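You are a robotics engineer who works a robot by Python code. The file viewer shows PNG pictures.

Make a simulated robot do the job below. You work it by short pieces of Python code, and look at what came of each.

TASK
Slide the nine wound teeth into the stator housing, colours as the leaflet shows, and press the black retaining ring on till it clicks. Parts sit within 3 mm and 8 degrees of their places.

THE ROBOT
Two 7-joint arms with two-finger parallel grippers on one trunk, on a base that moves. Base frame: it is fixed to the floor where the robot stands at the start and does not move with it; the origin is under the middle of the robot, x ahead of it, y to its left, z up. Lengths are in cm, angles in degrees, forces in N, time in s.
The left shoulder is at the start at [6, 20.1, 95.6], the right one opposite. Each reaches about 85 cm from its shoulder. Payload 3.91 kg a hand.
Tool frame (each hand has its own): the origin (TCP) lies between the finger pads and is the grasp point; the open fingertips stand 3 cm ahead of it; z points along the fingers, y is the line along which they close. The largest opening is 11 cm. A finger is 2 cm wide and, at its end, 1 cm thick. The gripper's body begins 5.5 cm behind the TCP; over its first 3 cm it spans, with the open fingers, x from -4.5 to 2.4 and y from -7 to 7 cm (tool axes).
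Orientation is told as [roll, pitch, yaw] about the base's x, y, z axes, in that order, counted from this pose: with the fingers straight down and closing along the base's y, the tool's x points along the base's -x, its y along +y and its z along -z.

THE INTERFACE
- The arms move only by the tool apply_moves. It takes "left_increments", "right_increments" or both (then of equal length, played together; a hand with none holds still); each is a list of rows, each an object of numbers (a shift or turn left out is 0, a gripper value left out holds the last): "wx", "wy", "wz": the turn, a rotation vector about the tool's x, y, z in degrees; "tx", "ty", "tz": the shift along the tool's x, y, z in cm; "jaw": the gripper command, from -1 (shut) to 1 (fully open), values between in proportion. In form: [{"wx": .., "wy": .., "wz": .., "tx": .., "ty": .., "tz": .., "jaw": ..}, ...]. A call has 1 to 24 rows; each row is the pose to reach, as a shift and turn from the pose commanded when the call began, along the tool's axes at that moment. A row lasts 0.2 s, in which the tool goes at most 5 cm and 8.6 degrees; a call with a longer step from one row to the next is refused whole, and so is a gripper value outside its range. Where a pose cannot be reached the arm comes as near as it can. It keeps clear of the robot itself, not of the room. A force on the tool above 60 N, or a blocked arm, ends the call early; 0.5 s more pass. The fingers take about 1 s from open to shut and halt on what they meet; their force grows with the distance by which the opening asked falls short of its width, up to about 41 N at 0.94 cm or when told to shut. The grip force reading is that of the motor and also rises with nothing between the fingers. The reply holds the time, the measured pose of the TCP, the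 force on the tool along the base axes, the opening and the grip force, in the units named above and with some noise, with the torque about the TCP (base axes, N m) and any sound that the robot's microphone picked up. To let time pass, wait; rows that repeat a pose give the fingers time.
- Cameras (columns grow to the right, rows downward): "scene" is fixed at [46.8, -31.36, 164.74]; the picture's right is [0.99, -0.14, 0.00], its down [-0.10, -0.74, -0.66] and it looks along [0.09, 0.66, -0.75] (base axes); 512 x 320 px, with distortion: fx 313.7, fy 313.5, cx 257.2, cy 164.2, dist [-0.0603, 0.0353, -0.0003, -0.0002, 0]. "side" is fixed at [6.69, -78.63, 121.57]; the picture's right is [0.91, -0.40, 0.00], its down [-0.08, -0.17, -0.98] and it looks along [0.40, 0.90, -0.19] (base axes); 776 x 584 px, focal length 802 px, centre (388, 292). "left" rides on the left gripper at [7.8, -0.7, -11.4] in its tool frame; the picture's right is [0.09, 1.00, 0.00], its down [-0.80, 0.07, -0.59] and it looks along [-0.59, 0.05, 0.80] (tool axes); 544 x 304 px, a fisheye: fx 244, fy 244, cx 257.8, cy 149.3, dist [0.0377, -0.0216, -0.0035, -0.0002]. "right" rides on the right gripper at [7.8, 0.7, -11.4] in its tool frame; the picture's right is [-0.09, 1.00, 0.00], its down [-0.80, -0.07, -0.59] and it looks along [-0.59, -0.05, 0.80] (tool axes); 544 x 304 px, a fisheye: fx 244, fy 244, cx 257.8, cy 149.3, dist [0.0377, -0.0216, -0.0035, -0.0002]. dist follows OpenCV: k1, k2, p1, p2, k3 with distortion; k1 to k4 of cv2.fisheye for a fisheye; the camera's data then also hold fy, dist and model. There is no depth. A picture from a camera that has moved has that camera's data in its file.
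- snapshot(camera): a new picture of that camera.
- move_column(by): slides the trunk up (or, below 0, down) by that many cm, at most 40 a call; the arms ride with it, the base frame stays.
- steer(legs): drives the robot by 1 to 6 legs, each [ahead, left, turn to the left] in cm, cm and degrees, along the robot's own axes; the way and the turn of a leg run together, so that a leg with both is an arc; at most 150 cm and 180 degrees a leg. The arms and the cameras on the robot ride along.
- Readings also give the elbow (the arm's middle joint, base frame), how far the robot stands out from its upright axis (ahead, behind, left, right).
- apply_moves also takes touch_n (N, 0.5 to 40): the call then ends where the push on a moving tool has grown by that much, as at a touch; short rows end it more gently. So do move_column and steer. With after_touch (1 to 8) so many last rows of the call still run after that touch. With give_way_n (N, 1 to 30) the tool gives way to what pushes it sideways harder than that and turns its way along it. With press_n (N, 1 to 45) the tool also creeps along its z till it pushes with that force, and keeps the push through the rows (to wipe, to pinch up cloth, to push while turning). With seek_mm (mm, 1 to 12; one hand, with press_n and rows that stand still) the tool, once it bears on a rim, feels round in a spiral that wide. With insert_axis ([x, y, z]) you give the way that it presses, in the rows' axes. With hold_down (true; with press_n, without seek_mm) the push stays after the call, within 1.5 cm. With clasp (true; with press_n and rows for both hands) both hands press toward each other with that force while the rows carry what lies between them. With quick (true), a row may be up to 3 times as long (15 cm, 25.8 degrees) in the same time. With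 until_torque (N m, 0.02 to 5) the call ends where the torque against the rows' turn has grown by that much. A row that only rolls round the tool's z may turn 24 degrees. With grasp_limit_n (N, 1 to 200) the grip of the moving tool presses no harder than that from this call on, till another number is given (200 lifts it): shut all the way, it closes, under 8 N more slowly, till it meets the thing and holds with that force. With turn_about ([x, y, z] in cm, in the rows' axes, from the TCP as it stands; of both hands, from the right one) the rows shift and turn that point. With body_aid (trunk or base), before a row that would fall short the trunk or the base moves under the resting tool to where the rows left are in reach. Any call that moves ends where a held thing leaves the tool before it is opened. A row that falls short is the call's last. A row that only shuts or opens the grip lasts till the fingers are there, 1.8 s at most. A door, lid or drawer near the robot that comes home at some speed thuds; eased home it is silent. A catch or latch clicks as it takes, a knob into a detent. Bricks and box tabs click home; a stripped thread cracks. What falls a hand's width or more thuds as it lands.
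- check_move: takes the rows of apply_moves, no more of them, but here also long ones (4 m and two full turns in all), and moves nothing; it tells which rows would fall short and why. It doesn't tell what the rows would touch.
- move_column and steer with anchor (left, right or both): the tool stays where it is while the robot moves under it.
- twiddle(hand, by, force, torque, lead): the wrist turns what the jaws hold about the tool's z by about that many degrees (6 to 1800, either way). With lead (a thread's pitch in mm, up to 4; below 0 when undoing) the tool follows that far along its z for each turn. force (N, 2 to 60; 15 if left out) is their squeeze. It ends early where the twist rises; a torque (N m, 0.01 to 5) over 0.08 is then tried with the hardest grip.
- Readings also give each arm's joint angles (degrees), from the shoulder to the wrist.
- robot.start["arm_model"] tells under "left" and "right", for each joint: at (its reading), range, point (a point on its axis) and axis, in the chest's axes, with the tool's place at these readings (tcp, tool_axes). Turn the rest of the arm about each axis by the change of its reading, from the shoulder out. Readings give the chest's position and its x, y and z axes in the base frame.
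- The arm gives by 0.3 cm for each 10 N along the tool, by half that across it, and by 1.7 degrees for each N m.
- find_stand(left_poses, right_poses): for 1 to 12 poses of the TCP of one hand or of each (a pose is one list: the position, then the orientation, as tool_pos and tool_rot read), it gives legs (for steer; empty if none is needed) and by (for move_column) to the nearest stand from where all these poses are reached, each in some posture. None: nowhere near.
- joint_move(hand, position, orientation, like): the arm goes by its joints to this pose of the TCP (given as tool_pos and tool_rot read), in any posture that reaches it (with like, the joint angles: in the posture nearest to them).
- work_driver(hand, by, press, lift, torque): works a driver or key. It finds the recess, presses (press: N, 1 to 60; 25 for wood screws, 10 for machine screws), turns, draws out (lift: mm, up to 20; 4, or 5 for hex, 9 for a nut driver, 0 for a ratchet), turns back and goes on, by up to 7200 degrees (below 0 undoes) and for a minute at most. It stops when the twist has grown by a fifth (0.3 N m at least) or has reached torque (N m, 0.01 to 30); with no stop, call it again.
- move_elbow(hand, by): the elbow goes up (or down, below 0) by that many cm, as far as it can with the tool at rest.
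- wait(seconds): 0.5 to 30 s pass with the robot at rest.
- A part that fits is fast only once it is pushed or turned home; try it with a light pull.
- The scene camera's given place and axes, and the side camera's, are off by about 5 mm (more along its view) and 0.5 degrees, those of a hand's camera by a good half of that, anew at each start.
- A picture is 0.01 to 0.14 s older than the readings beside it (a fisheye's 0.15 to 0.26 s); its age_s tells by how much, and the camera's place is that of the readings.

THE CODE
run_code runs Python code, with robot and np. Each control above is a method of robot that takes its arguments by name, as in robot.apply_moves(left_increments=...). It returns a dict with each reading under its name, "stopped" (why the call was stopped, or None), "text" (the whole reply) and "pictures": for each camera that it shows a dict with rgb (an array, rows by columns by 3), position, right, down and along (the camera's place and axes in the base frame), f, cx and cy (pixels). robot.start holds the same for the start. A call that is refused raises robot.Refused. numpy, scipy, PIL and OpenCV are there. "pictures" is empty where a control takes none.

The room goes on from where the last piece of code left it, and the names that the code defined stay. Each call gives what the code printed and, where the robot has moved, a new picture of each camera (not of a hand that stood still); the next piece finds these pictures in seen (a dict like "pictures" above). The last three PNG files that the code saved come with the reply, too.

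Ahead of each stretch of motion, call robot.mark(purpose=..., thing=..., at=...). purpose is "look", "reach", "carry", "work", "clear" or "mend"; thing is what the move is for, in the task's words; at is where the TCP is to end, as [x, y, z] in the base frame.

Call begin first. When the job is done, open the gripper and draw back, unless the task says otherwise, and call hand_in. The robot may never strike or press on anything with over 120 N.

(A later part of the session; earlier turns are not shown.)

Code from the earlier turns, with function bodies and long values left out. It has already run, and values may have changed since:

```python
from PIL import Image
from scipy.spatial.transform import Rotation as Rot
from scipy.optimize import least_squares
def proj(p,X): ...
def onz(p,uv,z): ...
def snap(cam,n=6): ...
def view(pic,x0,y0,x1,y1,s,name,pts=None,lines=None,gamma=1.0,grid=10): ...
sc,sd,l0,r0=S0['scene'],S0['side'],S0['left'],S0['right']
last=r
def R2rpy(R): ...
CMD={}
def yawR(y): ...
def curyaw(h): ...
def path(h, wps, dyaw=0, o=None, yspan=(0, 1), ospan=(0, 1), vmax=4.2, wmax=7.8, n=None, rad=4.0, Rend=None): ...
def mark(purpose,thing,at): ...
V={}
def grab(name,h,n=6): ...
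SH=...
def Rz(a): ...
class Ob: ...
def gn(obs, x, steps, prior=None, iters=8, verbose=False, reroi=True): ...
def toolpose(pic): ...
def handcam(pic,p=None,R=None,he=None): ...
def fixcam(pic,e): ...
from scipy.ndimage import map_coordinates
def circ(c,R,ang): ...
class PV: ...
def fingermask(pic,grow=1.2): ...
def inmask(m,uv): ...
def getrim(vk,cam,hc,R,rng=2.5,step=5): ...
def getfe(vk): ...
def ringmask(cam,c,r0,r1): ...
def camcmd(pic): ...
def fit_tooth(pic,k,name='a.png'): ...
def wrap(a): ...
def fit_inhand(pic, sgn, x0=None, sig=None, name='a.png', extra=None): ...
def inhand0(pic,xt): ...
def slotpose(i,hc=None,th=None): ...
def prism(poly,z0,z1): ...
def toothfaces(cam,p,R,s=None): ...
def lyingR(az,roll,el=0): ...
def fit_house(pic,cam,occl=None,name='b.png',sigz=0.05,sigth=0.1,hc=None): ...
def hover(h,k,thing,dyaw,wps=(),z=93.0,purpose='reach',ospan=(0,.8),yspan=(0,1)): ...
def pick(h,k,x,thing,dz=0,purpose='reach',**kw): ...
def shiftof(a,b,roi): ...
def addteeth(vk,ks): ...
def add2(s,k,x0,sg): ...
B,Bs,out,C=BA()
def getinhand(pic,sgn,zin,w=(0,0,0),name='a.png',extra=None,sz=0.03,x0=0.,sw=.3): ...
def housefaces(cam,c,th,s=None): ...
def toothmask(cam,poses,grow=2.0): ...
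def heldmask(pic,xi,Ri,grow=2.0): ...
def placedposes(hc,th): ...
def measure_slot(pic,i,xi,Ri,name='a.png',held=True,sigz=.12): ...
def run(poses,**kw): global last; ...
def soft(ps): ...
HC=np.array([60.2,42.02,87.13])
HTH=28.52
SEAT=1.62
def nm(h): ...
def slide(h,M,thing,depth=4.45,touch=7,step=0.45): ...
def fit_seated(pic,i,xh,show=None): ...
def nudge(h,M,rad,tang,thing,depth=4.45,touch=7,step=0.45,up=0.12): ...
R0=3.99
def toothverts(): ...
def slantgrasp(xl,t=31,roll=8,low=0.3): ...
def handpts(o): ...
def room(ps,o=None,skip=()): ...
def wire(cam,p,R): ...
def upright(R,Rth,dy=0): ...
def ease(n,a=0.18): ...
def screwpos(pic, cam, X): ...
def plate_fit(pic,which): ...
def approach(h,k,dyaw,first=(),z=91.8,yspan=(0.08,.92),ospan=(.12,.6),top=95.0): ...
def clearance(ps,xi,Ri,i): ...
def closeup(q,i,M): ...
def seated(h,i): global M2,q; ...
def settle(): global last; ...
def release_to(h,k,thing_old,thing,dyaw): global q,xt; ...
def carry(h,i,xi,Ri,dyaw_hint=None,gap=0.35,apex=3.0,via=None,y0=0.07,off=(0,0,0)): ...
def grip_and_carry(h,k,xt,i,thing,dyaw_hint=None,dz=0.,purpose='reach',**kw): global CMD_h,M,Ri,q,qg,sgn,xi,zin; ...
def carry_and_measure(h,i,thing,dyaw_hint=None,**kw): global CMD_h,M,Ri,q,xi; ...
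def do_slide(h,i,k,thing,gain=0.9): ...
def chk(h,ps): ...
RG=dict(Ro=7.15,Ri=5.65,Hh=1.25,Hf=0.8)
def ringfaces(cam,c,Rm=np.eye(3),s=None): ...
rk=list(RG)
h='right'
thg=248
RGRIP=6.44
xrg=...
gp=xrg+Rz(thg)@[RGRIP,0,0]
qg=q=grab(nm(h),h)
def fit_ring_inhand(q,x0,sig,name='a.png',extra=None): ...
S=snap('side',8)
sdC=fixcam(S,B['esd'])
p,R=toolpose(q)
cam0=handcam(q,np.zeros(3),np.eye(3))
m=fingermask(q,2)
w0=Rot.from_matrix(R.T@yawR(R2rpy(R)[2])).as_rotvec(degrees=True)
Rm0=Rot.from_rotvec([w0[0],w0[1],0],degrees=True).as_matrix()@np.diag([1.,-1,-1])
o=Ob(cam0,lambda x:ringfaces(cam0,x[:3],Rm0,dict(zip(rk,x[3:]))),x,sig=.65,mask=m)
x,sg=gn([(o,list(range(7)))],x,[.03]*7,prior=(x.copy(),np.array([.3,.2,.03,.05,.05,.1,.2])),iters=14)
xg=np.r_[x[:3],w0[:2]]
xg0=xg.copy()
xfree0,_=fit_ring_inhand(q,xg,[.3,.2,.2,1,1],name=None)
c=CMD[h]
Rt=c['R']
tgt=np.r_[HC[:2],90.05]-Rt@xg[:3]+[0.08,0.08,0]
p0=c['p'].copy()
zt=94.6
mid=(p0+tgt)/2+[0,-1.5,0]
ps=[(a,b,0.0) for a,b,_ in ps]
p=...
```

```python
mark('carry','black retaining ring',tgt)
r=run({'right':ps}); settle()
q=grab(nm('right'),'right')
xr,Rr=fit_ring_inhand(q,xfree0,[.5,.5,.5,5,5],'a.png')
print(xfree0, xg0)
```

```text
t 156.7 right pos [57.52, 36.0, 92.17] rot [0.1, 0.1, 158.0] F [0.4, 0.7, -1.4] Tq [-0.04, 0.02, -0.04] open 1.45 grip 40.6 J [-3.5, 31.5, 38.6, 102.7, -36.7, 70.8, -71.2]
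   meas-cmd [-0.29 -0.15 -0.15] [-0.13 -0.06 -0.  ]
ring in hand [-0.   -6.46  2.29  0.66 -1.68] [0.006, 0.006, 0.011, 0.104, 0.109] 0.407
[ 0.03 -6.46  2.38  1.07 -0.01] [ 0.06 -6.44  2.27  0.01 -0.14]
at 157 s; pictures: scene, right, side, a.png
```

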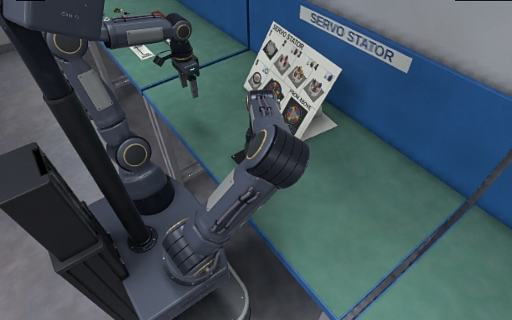

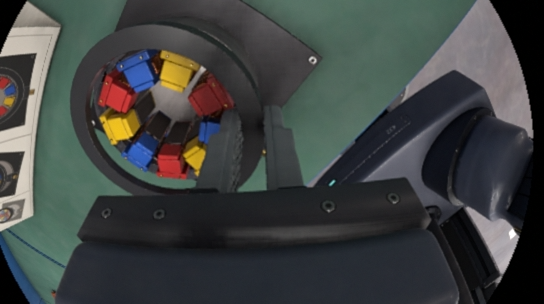

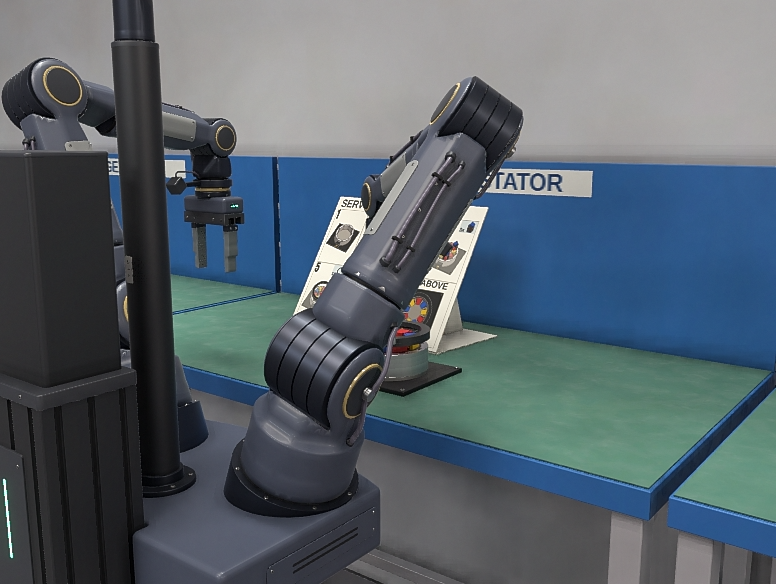

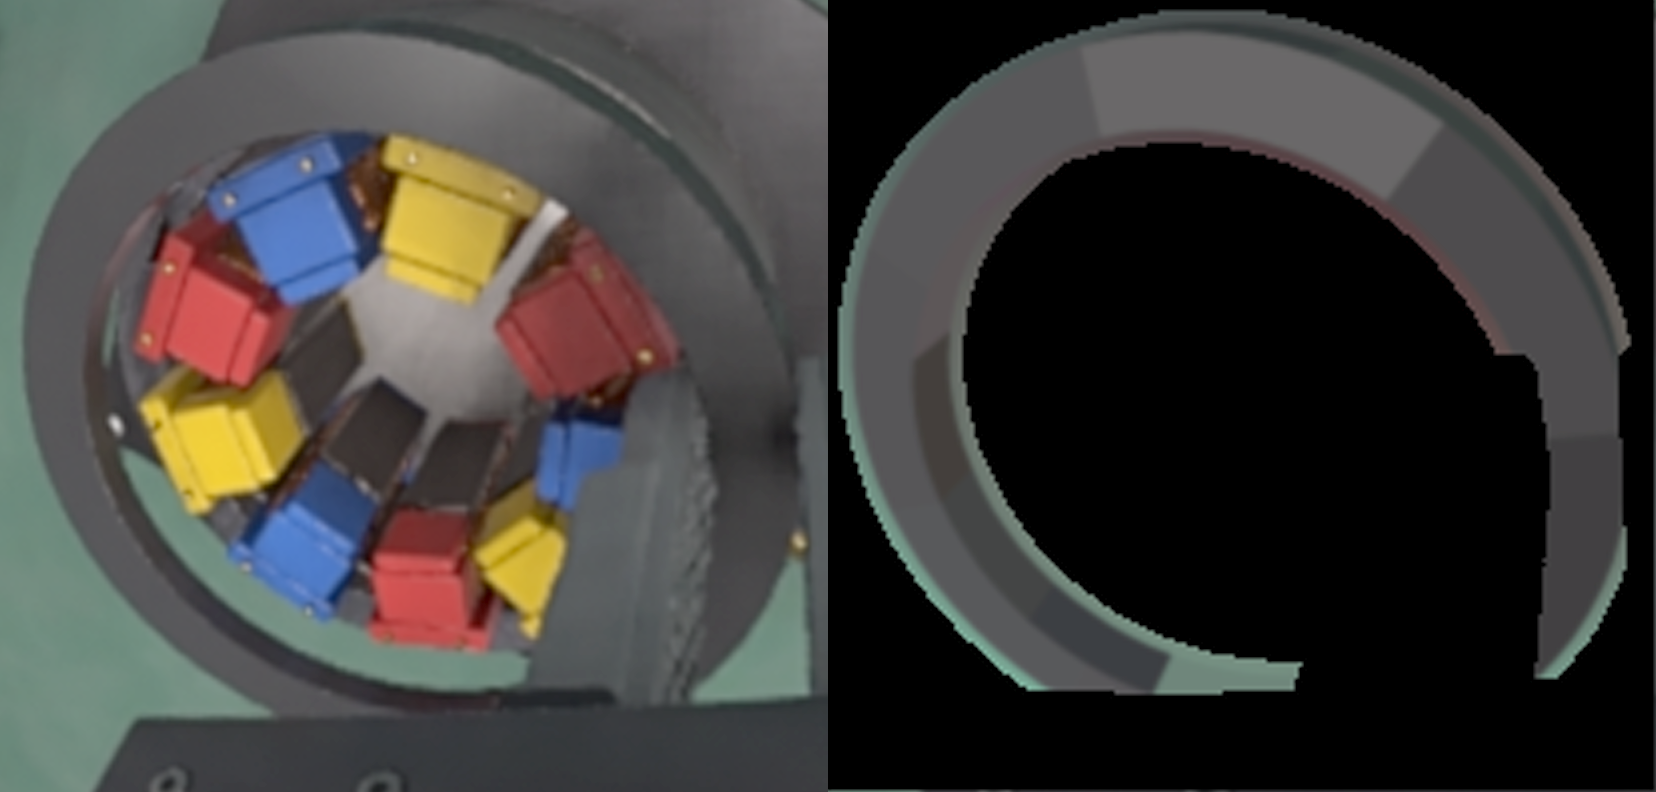

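```python
import inspect
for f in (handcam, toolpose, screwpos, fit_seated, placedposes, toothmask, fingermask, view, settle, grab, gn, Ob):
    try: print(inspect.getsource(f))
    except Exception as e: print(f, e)
print(toolpose(q)); print(B.keys()); print(B['pl'], HC, HTH, RG)
view(q,60,0,340,215,5,'a.png',gamma=0.7)
sd=snap('side',nm('side'))
view(sd,360,300,480,410,9,'b.png',gamma=0.7)
```

```text
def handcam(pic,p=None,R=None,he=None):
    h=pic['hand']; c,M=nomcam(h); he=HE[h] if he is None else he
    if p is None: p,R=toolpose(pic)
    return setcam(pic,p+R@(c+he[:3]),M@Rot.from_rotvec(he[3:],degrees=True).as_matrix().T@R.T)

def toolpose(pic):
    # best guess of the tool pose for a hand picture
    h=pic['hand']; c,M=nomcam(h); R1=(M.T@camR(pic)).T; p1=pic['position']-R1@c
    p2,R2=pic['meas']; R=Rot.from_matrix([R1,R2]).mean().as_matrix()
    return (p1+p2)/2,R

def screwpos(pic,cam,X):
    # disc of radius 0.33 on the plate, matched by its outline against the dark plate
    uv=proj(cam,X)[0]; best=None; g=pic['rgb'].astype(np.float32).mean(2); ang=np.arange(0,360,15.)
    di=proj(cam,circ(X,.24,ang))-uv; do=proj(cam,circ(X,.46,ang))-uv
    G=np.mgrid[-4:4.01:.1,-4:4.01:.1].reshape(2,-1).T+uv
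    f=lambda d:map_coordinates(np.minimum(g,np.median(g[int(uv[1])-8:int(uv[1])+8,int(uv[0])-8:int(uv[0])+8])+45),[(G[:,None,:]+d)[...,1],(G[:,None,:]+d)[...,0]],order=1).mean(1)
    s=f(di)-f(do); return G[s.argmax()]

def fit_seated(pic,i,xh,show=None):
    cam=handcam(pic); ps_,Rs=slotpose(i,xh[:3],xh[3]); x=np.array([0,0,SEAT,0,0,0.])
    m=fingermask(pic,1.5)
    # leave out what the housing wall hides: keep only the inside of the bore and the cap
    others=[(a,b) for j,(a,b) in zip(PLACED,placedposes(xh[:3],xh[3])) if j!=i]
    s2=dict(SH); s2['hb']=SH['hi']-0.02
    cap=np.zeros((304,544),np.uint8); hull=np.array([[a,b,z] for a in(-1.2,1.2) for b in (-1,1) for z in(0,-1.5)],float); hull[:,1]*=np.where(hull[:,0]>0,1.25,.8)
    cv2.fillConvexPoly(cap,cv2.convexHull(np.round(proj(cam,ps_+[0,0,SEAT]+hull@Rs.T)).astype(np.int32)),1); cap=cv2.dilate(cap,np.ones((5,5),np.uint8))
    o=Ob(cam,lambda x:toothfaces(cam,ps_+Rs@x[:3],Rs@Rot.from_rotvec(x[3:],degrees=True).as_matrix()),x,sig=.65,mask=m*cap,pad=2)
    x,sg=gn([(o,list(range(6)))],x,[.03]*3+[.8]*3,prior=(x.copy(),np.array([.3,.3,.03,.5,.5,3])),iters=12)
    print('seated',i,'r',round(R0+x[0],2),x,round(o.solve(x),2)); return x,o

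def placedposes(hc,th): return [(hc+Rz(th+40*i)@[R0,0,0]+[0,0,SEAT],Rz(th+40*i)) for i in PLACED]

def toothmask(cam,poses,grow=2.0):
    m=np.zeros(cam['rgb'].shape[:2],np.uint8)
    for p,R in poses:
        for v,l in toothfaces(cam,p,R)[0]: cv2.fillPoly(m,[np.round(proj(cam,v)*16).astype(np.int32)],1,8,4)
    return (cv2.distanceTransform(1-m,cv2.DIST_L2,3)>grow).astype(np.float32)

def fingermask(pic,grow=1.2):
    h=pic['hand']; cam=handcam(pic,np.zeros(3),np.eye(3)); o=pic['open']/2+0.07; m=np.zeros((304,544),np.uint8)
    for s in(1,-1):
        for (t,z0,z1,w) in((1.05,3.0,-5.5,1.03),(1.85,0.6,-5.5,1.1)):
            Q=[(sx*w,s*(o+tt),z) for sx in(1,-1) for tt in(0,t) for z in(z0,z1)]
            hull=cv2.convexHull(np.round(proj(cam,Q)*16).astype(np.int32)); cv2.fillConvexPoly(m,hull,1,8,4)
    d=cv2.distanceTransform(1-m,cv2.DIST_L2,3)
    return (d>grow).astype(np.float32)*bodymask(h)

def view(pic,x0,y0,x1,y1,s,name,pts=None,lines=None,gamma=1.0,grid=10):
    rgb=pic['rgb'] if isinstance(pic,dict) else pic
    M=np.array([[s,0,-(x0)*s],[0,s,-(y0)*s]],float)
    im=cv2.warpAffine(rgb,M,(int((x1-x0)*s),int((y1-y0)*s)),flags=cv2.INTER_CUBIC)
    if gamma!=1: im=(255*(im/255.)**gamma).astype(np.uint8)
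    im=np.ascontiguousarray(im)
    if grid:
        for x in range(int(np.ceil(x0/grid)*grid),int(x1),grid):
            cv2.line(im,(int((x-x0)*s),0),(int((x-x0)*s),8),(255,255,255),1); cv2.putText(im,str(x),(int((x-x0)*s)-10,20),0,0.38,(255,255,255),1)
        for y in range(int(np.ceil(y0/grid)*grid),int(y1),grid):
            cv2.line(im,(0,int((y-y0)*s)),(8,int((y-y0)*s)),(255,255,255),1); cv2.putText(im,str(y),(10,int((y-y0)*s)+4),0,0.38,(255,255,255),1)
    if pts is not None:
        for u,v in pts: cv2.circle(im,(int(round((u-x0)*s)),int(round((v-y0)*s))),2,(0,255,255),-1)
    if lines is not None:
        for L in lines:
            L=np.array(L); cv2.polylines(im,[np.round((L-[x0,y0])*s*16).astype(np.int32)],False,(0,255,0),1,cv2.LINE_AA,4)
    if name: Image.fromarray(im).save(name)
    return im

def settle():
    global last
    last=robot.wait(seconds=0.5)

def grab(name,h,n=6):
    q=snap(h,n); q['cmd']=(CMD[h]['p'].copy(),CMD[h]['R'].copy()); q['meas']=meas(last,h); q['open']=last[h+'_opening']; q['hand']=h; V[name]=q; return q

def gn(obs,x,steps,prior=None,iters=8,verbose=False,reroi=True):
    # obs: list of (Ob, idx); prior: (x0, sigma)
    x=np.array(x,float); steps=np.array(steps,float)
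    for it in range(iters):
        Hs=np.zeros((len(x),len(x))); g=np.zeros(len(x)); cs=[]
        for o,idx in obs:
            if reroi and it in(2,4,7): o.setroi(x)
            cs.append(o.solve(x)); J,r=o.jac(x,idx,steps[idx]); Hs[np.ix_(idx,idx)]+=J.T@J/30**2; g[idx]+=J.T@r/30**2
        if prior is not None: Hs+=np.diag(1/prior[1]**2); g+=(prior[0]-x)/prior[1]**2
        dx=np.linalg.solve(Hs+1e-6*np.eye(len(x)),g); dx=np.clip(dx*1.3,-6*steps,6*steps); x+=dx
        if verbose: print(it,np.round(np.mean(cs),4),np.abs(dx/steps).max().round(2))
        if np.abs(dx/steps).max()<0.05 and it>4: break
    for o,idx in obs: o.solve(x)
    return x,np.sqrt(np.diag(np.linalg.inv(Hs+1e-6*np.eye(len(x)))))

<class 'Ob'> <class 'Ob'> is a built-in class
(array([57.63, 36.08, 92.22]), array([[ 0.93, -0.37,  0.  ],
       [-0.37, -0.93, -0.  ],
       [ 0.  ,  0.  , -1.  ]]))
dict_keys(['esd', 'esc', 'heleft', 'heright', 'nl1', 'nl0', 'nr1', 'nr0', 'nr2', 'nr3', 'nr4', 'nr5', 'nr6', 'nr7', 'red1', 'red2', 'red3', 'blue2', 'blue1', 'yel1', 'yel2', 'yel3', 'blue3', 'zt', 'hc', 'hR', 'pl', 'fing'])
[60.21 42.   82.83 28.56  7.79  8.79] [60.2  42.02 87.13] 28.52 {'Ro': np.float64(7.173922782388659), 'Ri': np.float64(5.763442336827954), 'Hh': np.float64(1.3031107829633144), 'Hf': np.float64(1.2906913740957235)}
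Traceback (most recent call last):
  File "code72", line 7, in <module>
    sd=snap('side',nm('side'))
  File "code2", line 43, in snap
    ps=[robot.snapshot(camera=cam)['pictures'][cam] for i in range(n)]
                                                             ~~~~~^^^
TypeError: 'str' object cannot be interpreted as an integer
at 157 s; pictures: a.png
```

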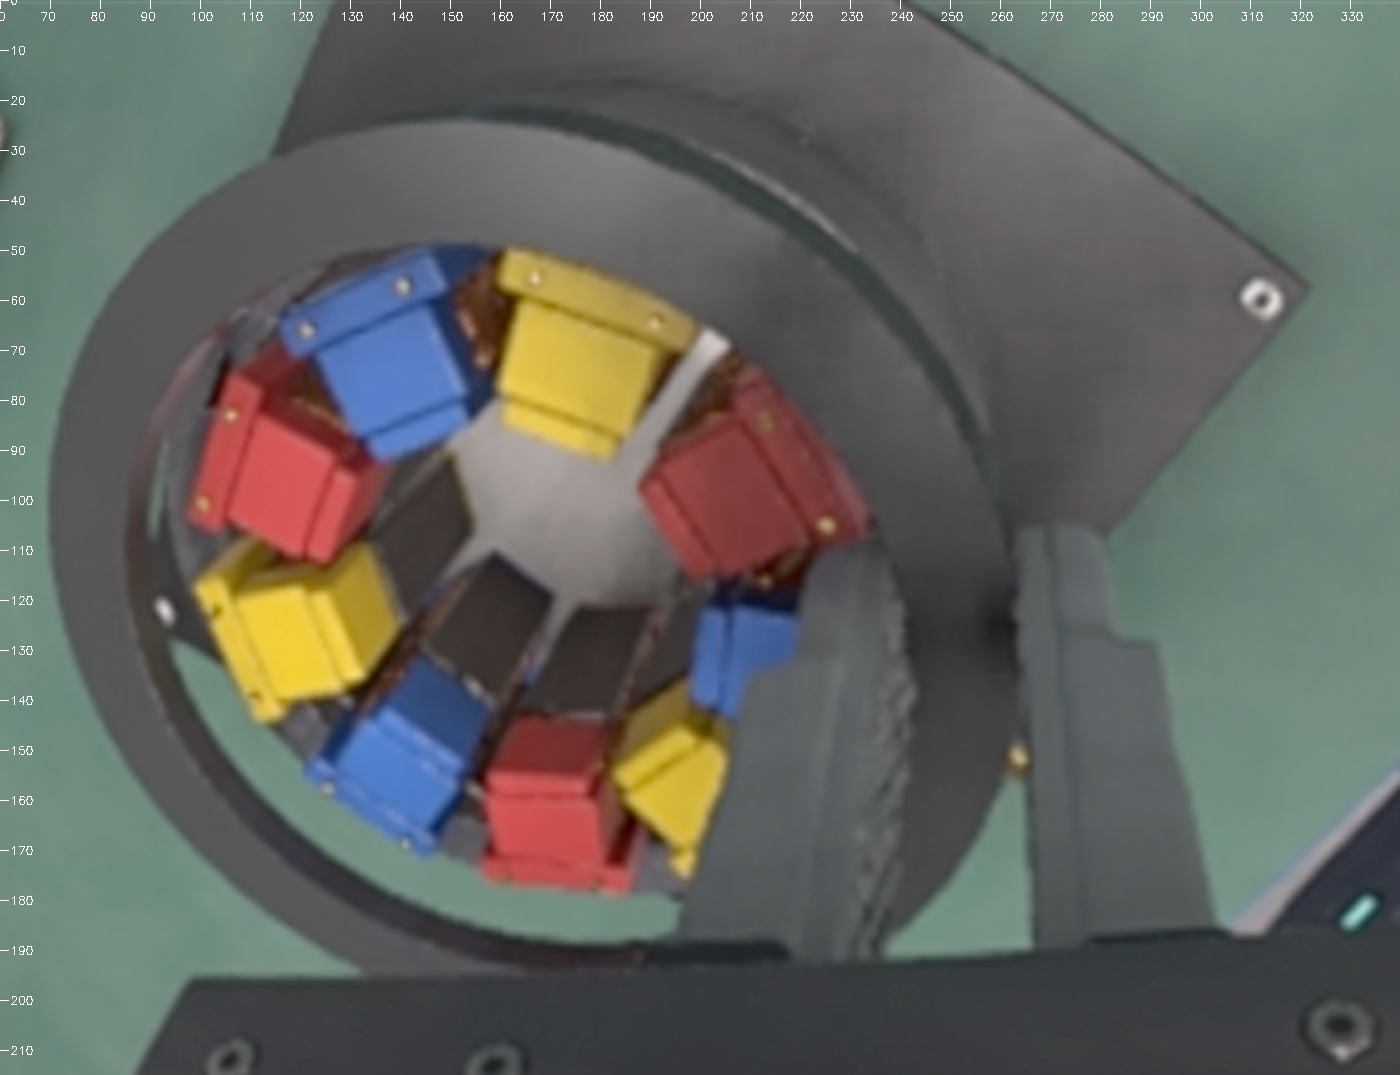

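```python
cam=handcam(q); p,R=toolpose(q)
pins={0:[(106.2,83.0),(100.6,100.6)],1:[(103.2,122.0),(111,139.6)],2:[(125.6,157.7),(141,168.6)],3:[(161.4,175.6),(179.4,176.4)],6:[(225.2,105.0),(213,84.6)],7:[(191,64.4),(167,55.6)],8:[(140.6,57.2),(121.4,66.0)]}
P={i:np.array([onz(cam,uv,88.9) for uv in v]).reshape(2,3) for i,v in pins.items()}
for i in P:
    m=P[i].mean(0); d=P[i][1]-P[i][0]
    print(i,m.round(2),'sep',np.linalg.norm(d).round(2),'dir',round(wrap(np.degrees(np.arctan2(d[1],d[0]))-90-HTH-40*i),1))
def res(x):
    return np.concatenate([(P[i].mean(0)[:2]-(x[:2]+(Rz(x[3]+40*i)@[x[2],0,0])[:2])) for i in P])
s=least_squares(res,[60.2,42,4.9,28.5]); print(s.x); 
for k,i in enumerate(P): print(i,(Rz(HTH+40*i)[:2,:2].T@s.fun[2*k:2*k+2]).round(2))
print('ring top centre',p+R@xr[:3], p+R@xg0[:3])
pl=B['pl']
for k,sg_ in {'R':(1,-1),'N':(-1,-1),'F':(1,1),'L':(-1,1)}.items():
    X=pl[:3]+Rz(pl[3])@[sg_[0]*pl[4],sg_[1]*pl[5],0]; print(k,X,proj(cam,X))
print(onz(cam,(312.2,59.9),82.83), onz(cam,(92.8,122),82.83))
print(SH,R0,SEAT)
sd=snap('side',6)
view(sd,360,300,480,410,9,'b.png',gamma=0.7)
```

```text
0 [64.5  44.29 88.9 ] sep 1.57 dir -1.5
1 [62.01 46.44 88.9 ] sep 1.61 dir -0.2
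2 [58.57 46.63 88.9 ] sep 1.57 dir -1.4
3 [56.04 44.54 88.9 ] sep 1.58 dir 2.8
6 [60.06 37.19 88.9 ] sep 1.58 dir -0.3
7 [63.26 38.14 88.9 ] sep 1.6 dir -0.3
8 [64.93 40.97 88.9 ] sep 1.58 dir -0.3
[60.19 41.98  4.87 28.37]
0 [ 0.03 -0.02]
1 [-0.05 -0.05]
2 [0.06 0.07]
3 [ 0.01 -0.  ]
6 [-0.07  0.  ]
7 [0.05 0.03]
8 [-0.02 -0.03]
ring top centre [60.05 42.07 89.91] [60.1  42.03 89.94]
R [71.25 38.01 82.83] [[152.46 -38.3 ]]
N [57.57 30.56 82.83] [[311.88  58.87]]
F [62.85 53.44 82.83] [[ 91.98 122.02]]
L [49.17 45.99 82.83] [[212.06 184.39]]
[[57.47 30.57 82.83]] [[62.79 53.33 82.83]]
{'H': 5.360238785797601, 'hi': 3.8272305027012483, 'hb': 0.4422630855091356, 'ao': 1.1761273263317815, 'ai': -1.1761273263317815, 'a1': 0.5548844030455116, 'a2': -0.6949064750363289, 'bo': 1.2465023525109284, 'bm': 0.9228118215031696, 'bi': 0.7629091089354643, 'hm': 4.810238785797601, 'bc': 0.8616846142887746, 'by': 1.7542391975086524, 'ay': 1.3433846510692442, 'ayc': 1.518646357639821, 'ad': 2.0799037354949212, 'bd0': 0.4355176385489085, 'bd1': 0.5730883141245293, 'bs': 0.7459578802313954, 'bb': 1.59696182898376, 'bb2': 0.7111498543435316, 'ay1': 0.6801916758177244, 'as0': -1.285006278180936} 3.99 1.62
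at 157 s; pictures: b.png
```

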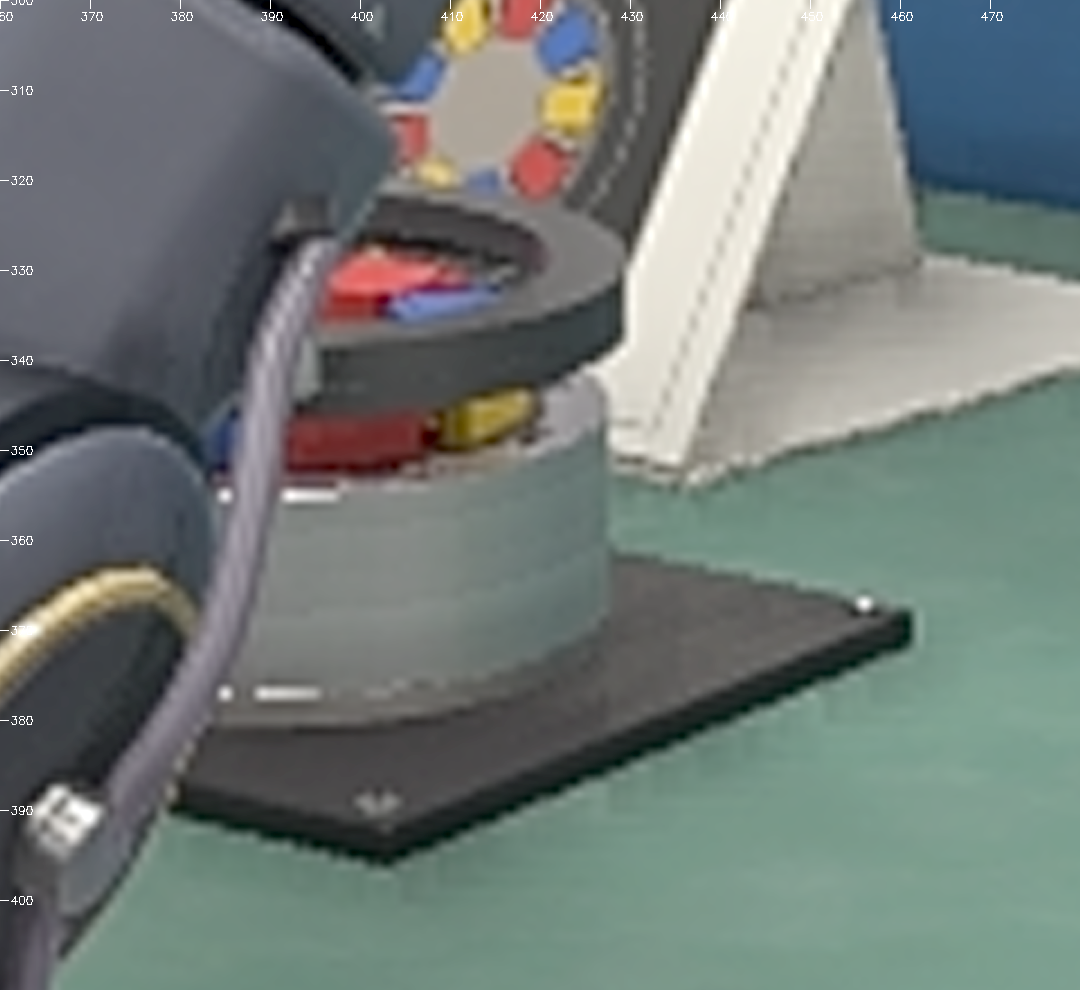

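```python
cs=fixcam(sd,B['esd']); ang=np.arange(0,361,3.)
def ringlines(cam,c,Rm,s=RG):
    W=lambda Q:np.array(Q)@Rm.T+c
    return [proj(cam,W(circ([0,0,z],r_,ang))) for r_,z in((s['Ro'],0),(s['Ri'],0),(s['Ro'],-s['Hh']))]
Rb=np.diag([1.,-1,-1])
hl=[proj(cs,circ(HC,6.82,ang))]
a=view(sd,375,312,440,365,12,None,gamma=0.7,lines=ringlines(cs,p+R@xr[:3],R@Rr)+hl)
b=view(sd,375,312,440,365,12,None,gamma=0.7,lines=ringlines(cs,p+R@xg0[:3],R@Rb)+hl)
Image.fromarray(np.hstack([a,b])).save('a.png')
a=view(q,60,10,275,205,4,None,gamma=0.6,lines=ringlines(cam,p+R@xr[:3],R@Rr)[:2])
b=view(q,60,10,275,205,4,None,gamma=0.6,lines=ringlines(cam,p+R@xg0[:3],R@Rb)[:2])
Image.fromarray(np.hstack([a,b])).save('b.png')
# constrained fit
x2,R2=fit_ring_inhand(q,xg0,[.5,.5,.01,.05,.05],None)
x3,R3=fit_ring_inhand(q,xg0,[.5,.5,.5,5,5],None)
print(list(V.keys())[-4:])
```

```text
ring in hand [ 0.02 -6.43  2.24  0.12 -0.28] [0.005, 0.005, 0.006, 0.043, 0.045] 0.418
ring in hand [ 0.01 -6.45  2.27  0.47 -1.53] [0.006, 0.006, 0.011, 0.12, 0.115] 0.409
['r49', 'r50', 'r51', 'r52']
at 157 s; pictures: a.png, b.png
```

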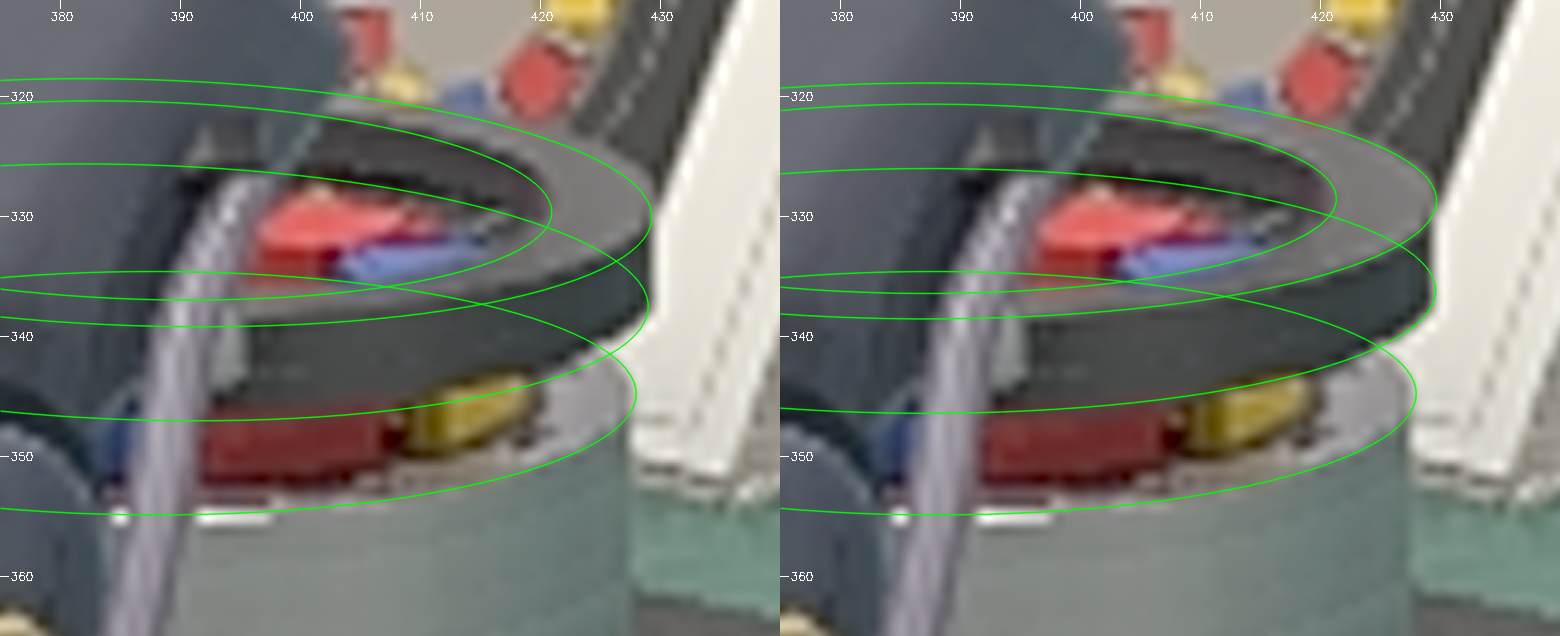

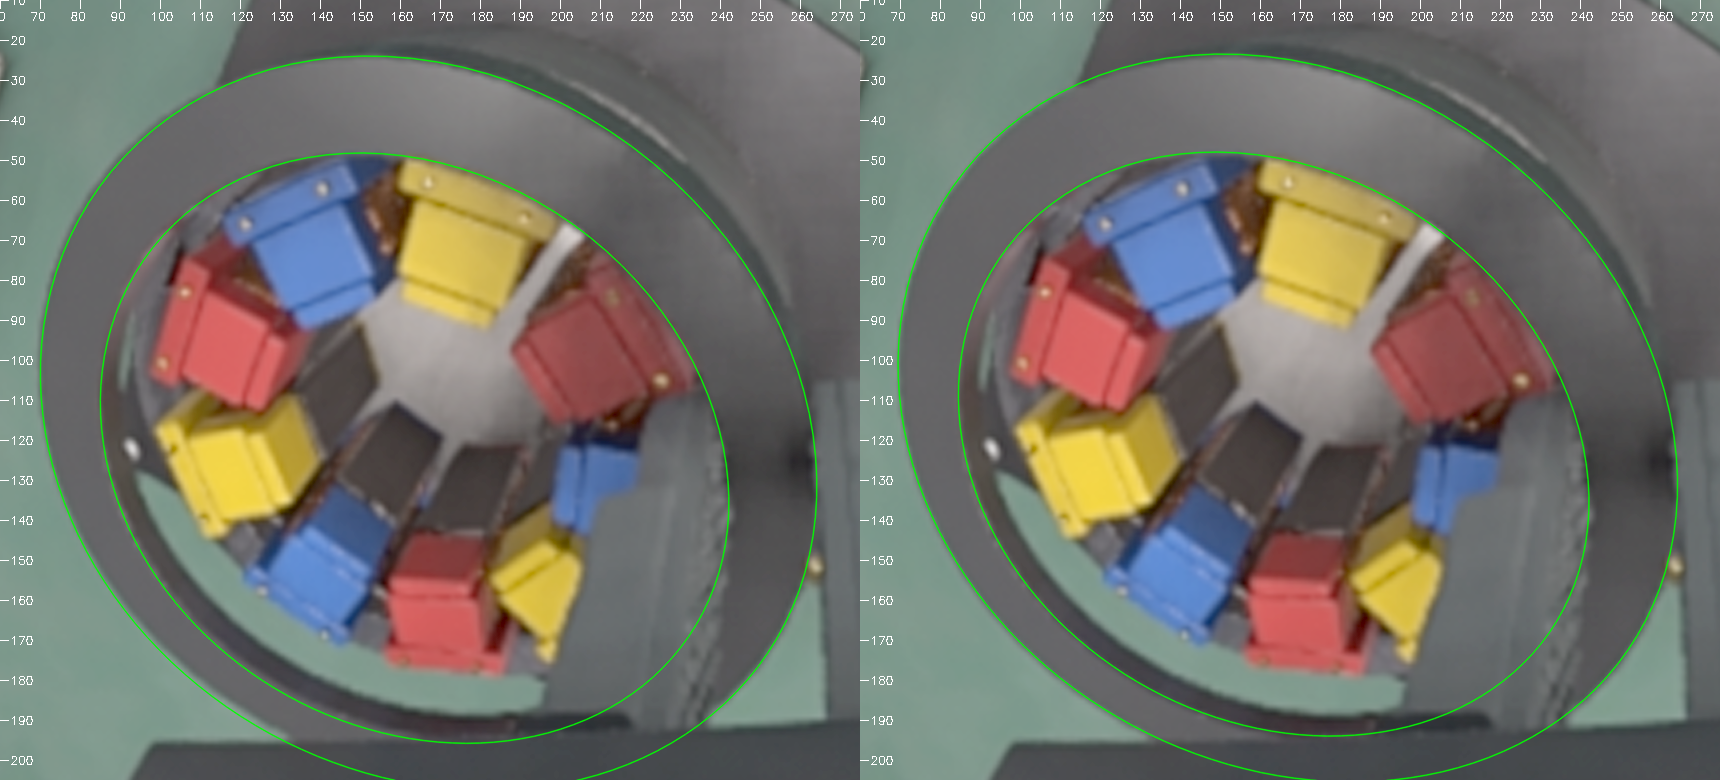

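```python
p0=CMD['right']['p'].copy(); R0_=CMD['right']['R']
d=np.array([0.11,-0.05,-0.27]); tg=p0+d
mark('carry','black retaining ring',tg)
r=run({'right':[(p0+d*[0.7,0.7,0.55],R0_,None),(tg,R0_,None)]},touch_n=3); settle()
q=grab(nm('right'),'right'); cam=handcam(q); p,R=toolpose(q); print(p)
def pinfit(q,show=None,z=88.9,which=(0,1,2,3,6,7,8),hc=(60.19,41.98)):
    cam=handcam(q); rgb=q['rgb'].astype(np.float32); out={}; pts=[]
    for i in which:
        L=[]
        for s_ in(-1,1):
            X=np.array([hc[0],hc[1],z])+Rz(28.4+40*i)@[4.87,s_*0.79,0]; uv=proj(cam,X)[0]
            G=np.mgrid[-3.5:3.51:.1,-3.5:3.51:.1].reshape(2,-1).T+uv; an=np.radians(np.arange(0,360,30))
            ring=np.c_[np.cos(an),np.sin(an)]
            smp=lambda Q:np.stack([map_coordinates(rgb[...,k],[Q[...,1],Q[...,0]],order=1) for k in range(3)],-1)
            c0=smp(G[:,None,:]+0.8*ring).mean(1); o=smp(G[:,None,:]+2.4*ring)
            sc=np.linalg.norm(c0-np.median(o,1),axis=1)-0.5*np.linalg.norm(o-np.median(o,1)[:,None],axis=2).mean(1)
            u=G[sc.argmax()]; pts.append(u); L.append(np.ravel(onz(cam,u,z)))
        out[i]=np.array(L)
    if show: view(q,60,0,340,215,5,show,gamma=0.7,pts=pts)
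    return out
view(q,60,0,340,215,5,'a.png',gamma=0.7)
x2,R2=fit_ring_inhand(q,xg0,[.5,.5,.01,.05,.05],None); print(p+R@x2[:3])
```

```text
t 158.0 right pos [57.78, 36.02, 92.1] rot [0.1, 0.1, 158.0] F [0.1, 0.1, -0.6] Tq [-0.05, 0.01, 0.04] open 1.45 grip 41.0 J [-3.3, 31.6, 38.5, 102.7, -36.9, 70.6, -71.5]
   meas-cmd [-0.14 -0.08  0.05] [-0.13 -0.06 -0.  ]
[57.79 36.03 92.06]
ring in hand [ 0.03 -6.43  2.25  0.07 -0.22] [0.004, 0.005, 0.006, 0.043, 0.045] 0.403
[60.23 41.97 89.79]
at 159 s; pictures: scene, side, a.png
```

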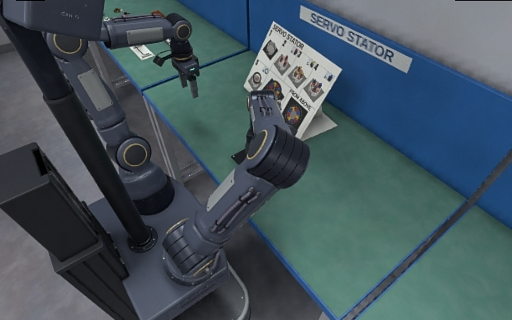

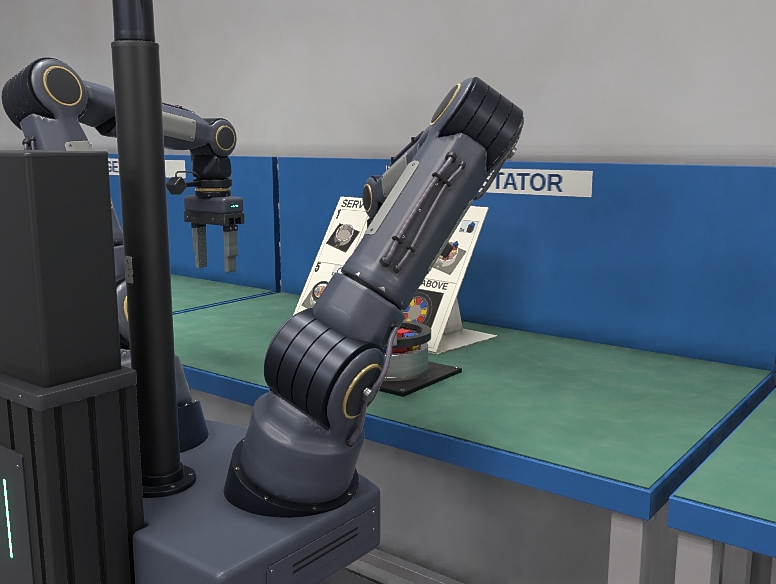

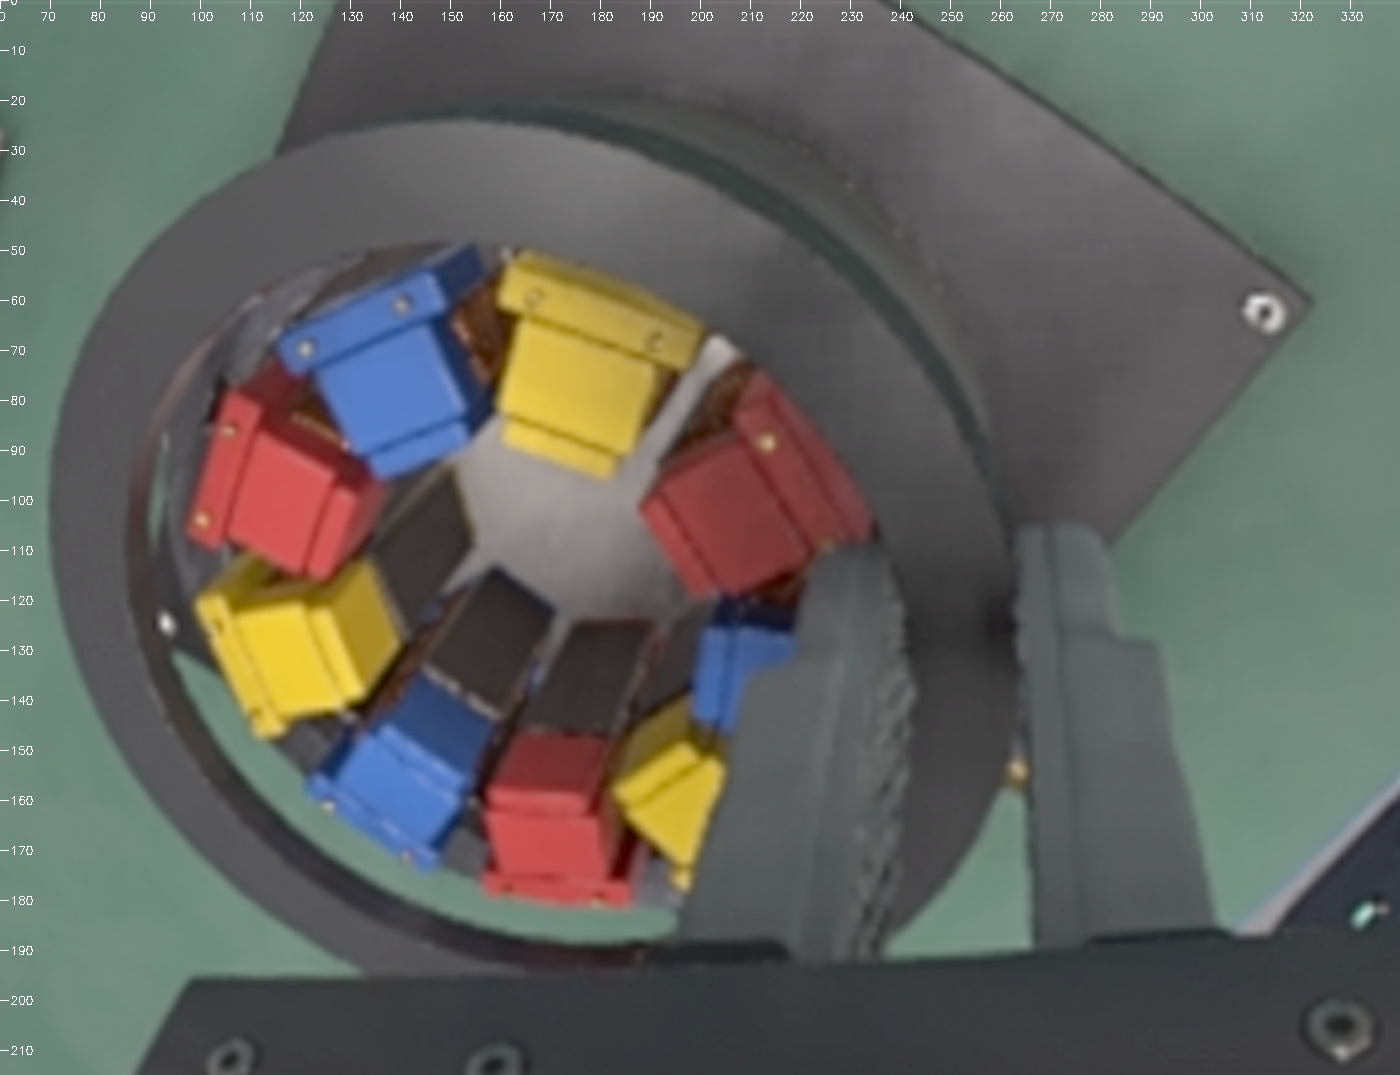

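```python
pins={0:[(105.8,86.0),(100.4,103.8)],1:[(103.4,125.2),(111.2,143.0)],2:[(125.7,161.1),(141.2,171.2)],3:[(161.4,177.6),(179.6,179.8)],6:[(225.4,109.0),(213.3,88.4)],7:[(191,68.4),(166.8,59.4)],8:[(140.4,61.0),(121.2,69.7)]}
from scipy.optimize import least_squares
def pinsolve(cam,pins):
    def res(x):
        o=[]
        for i,v in pins.items():
            for uv,s_ in zip(v,(-1,1)):
                o.append(proj(cam,np.array([x[0],x[1],x[2]])+Rz(x[3]+40*i)@[4.87,s_*0.79,0])[0]-uv)
        return np.concatenate(o)
    s=least_squares(res,[60.2,42,88.9,28.5]); return s.x,np.sqrt(np.mean(s.fun**2))
print(pinsolve(cam,pins))
P={i:np.array([onz(cam,uv,88.9) for uv in v]).reshape(2,3) for i,v in pins.items()}
s=least_squares(res,[60.2,42,4.9,28.5]); print(s.x)
a=np.ravel(onz(cam,(312.8,62.5),82.83)); b=np.ravel(onz(cam,(93.2,124.6),82.83)); print(a,b,(a+b)/2,np.linalg.norm(a-b),2*np.hypot(pl[4],pl[5]))
sd=snap('side',6); cs=fixcam(sd,B['esd']); hl=[proj(cs,circ(HC,6.82,ang))]
view(sd,375,312,440,365,14,'a.png',gamma=0.7,lines=ringlines(cs,p+R@x2[:3],R@Rb)+hl)
```

```text
(array([60.17, 42.03, 88.84, 28.31]), np.float64(0.5442378998263594))
[60.18 41.98  4.85 28.3 ]
[57.45 30.56 82.83] [62.73 53.3  82.83] [60.09 41.93 82.83] 23.353570071082498 23.485712195228544
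at 159 s; pictures: a.png
```

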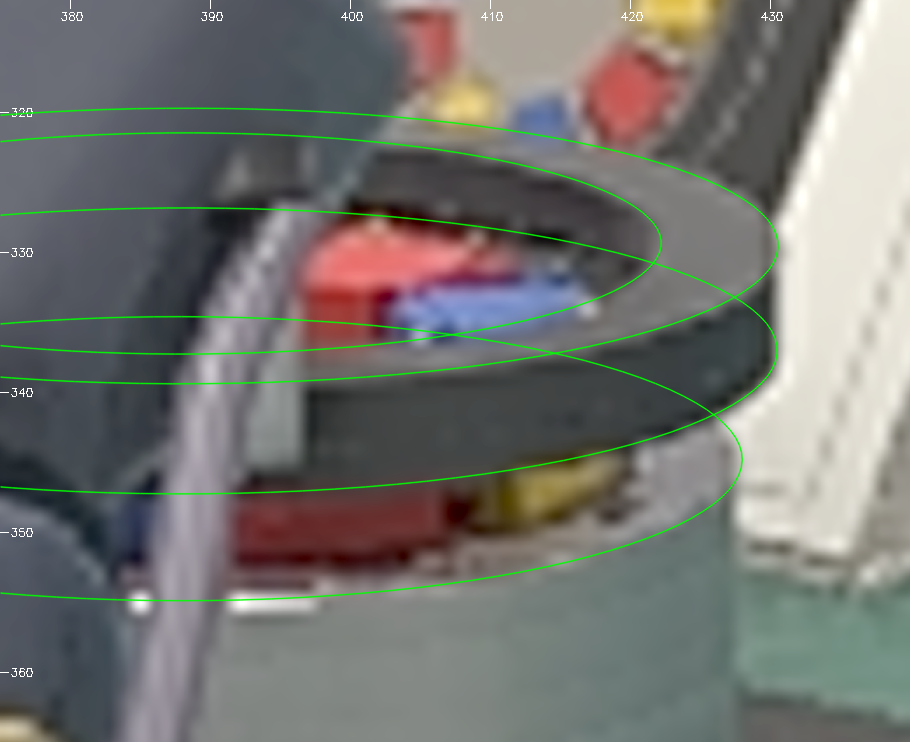

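```python
p0=CMD['right']['p'].copy(); tg=p0+[-0.07,0.035,-0.08]
mark('carry','black retaining ring',tg)
r=run({'right':[(tg,R0_,None),(tg,R0_,None),(tg,R0_,2.6),(tg,R0_,2.6)]}); settle()
q=grab(nm('right'),'right'); cam=handcam(q); p,R=toolpose(q); print(p,last['right_opening'])
sd=snap('side',6); cs=fixcam(sd,B['esd'])
view(q,60,0,340,215,5,'a.png',gamma=0.7)
view(sd,375,312,440,365,14,'b.png',gamma=0.7,lines=hl)
```

```text
t 159.8 right pos [57.71, 36.11, 91.98] rot [0.1, 0.1, 158.0] F [0.3, 0.1, -0.4] Tq [-0.03, 0.0, 0.06] open 2.62 grip 0.0 J [-3.5, 31.8, 38.4, 102.6, -36.9, 70.6, -71.2]
   meas-cmd [-0.14 -0.02  0.01] [-0.13 -0.06 -0.  ]
    {'left_mean force': [0.18, 0.2, 0.08], 'right_mean force': [0.03, -0.08, -0.3]}
[57.78 36.17 92.04] 2.62
at 160 s; pictures: scene, right, side, a.png, b.png
```

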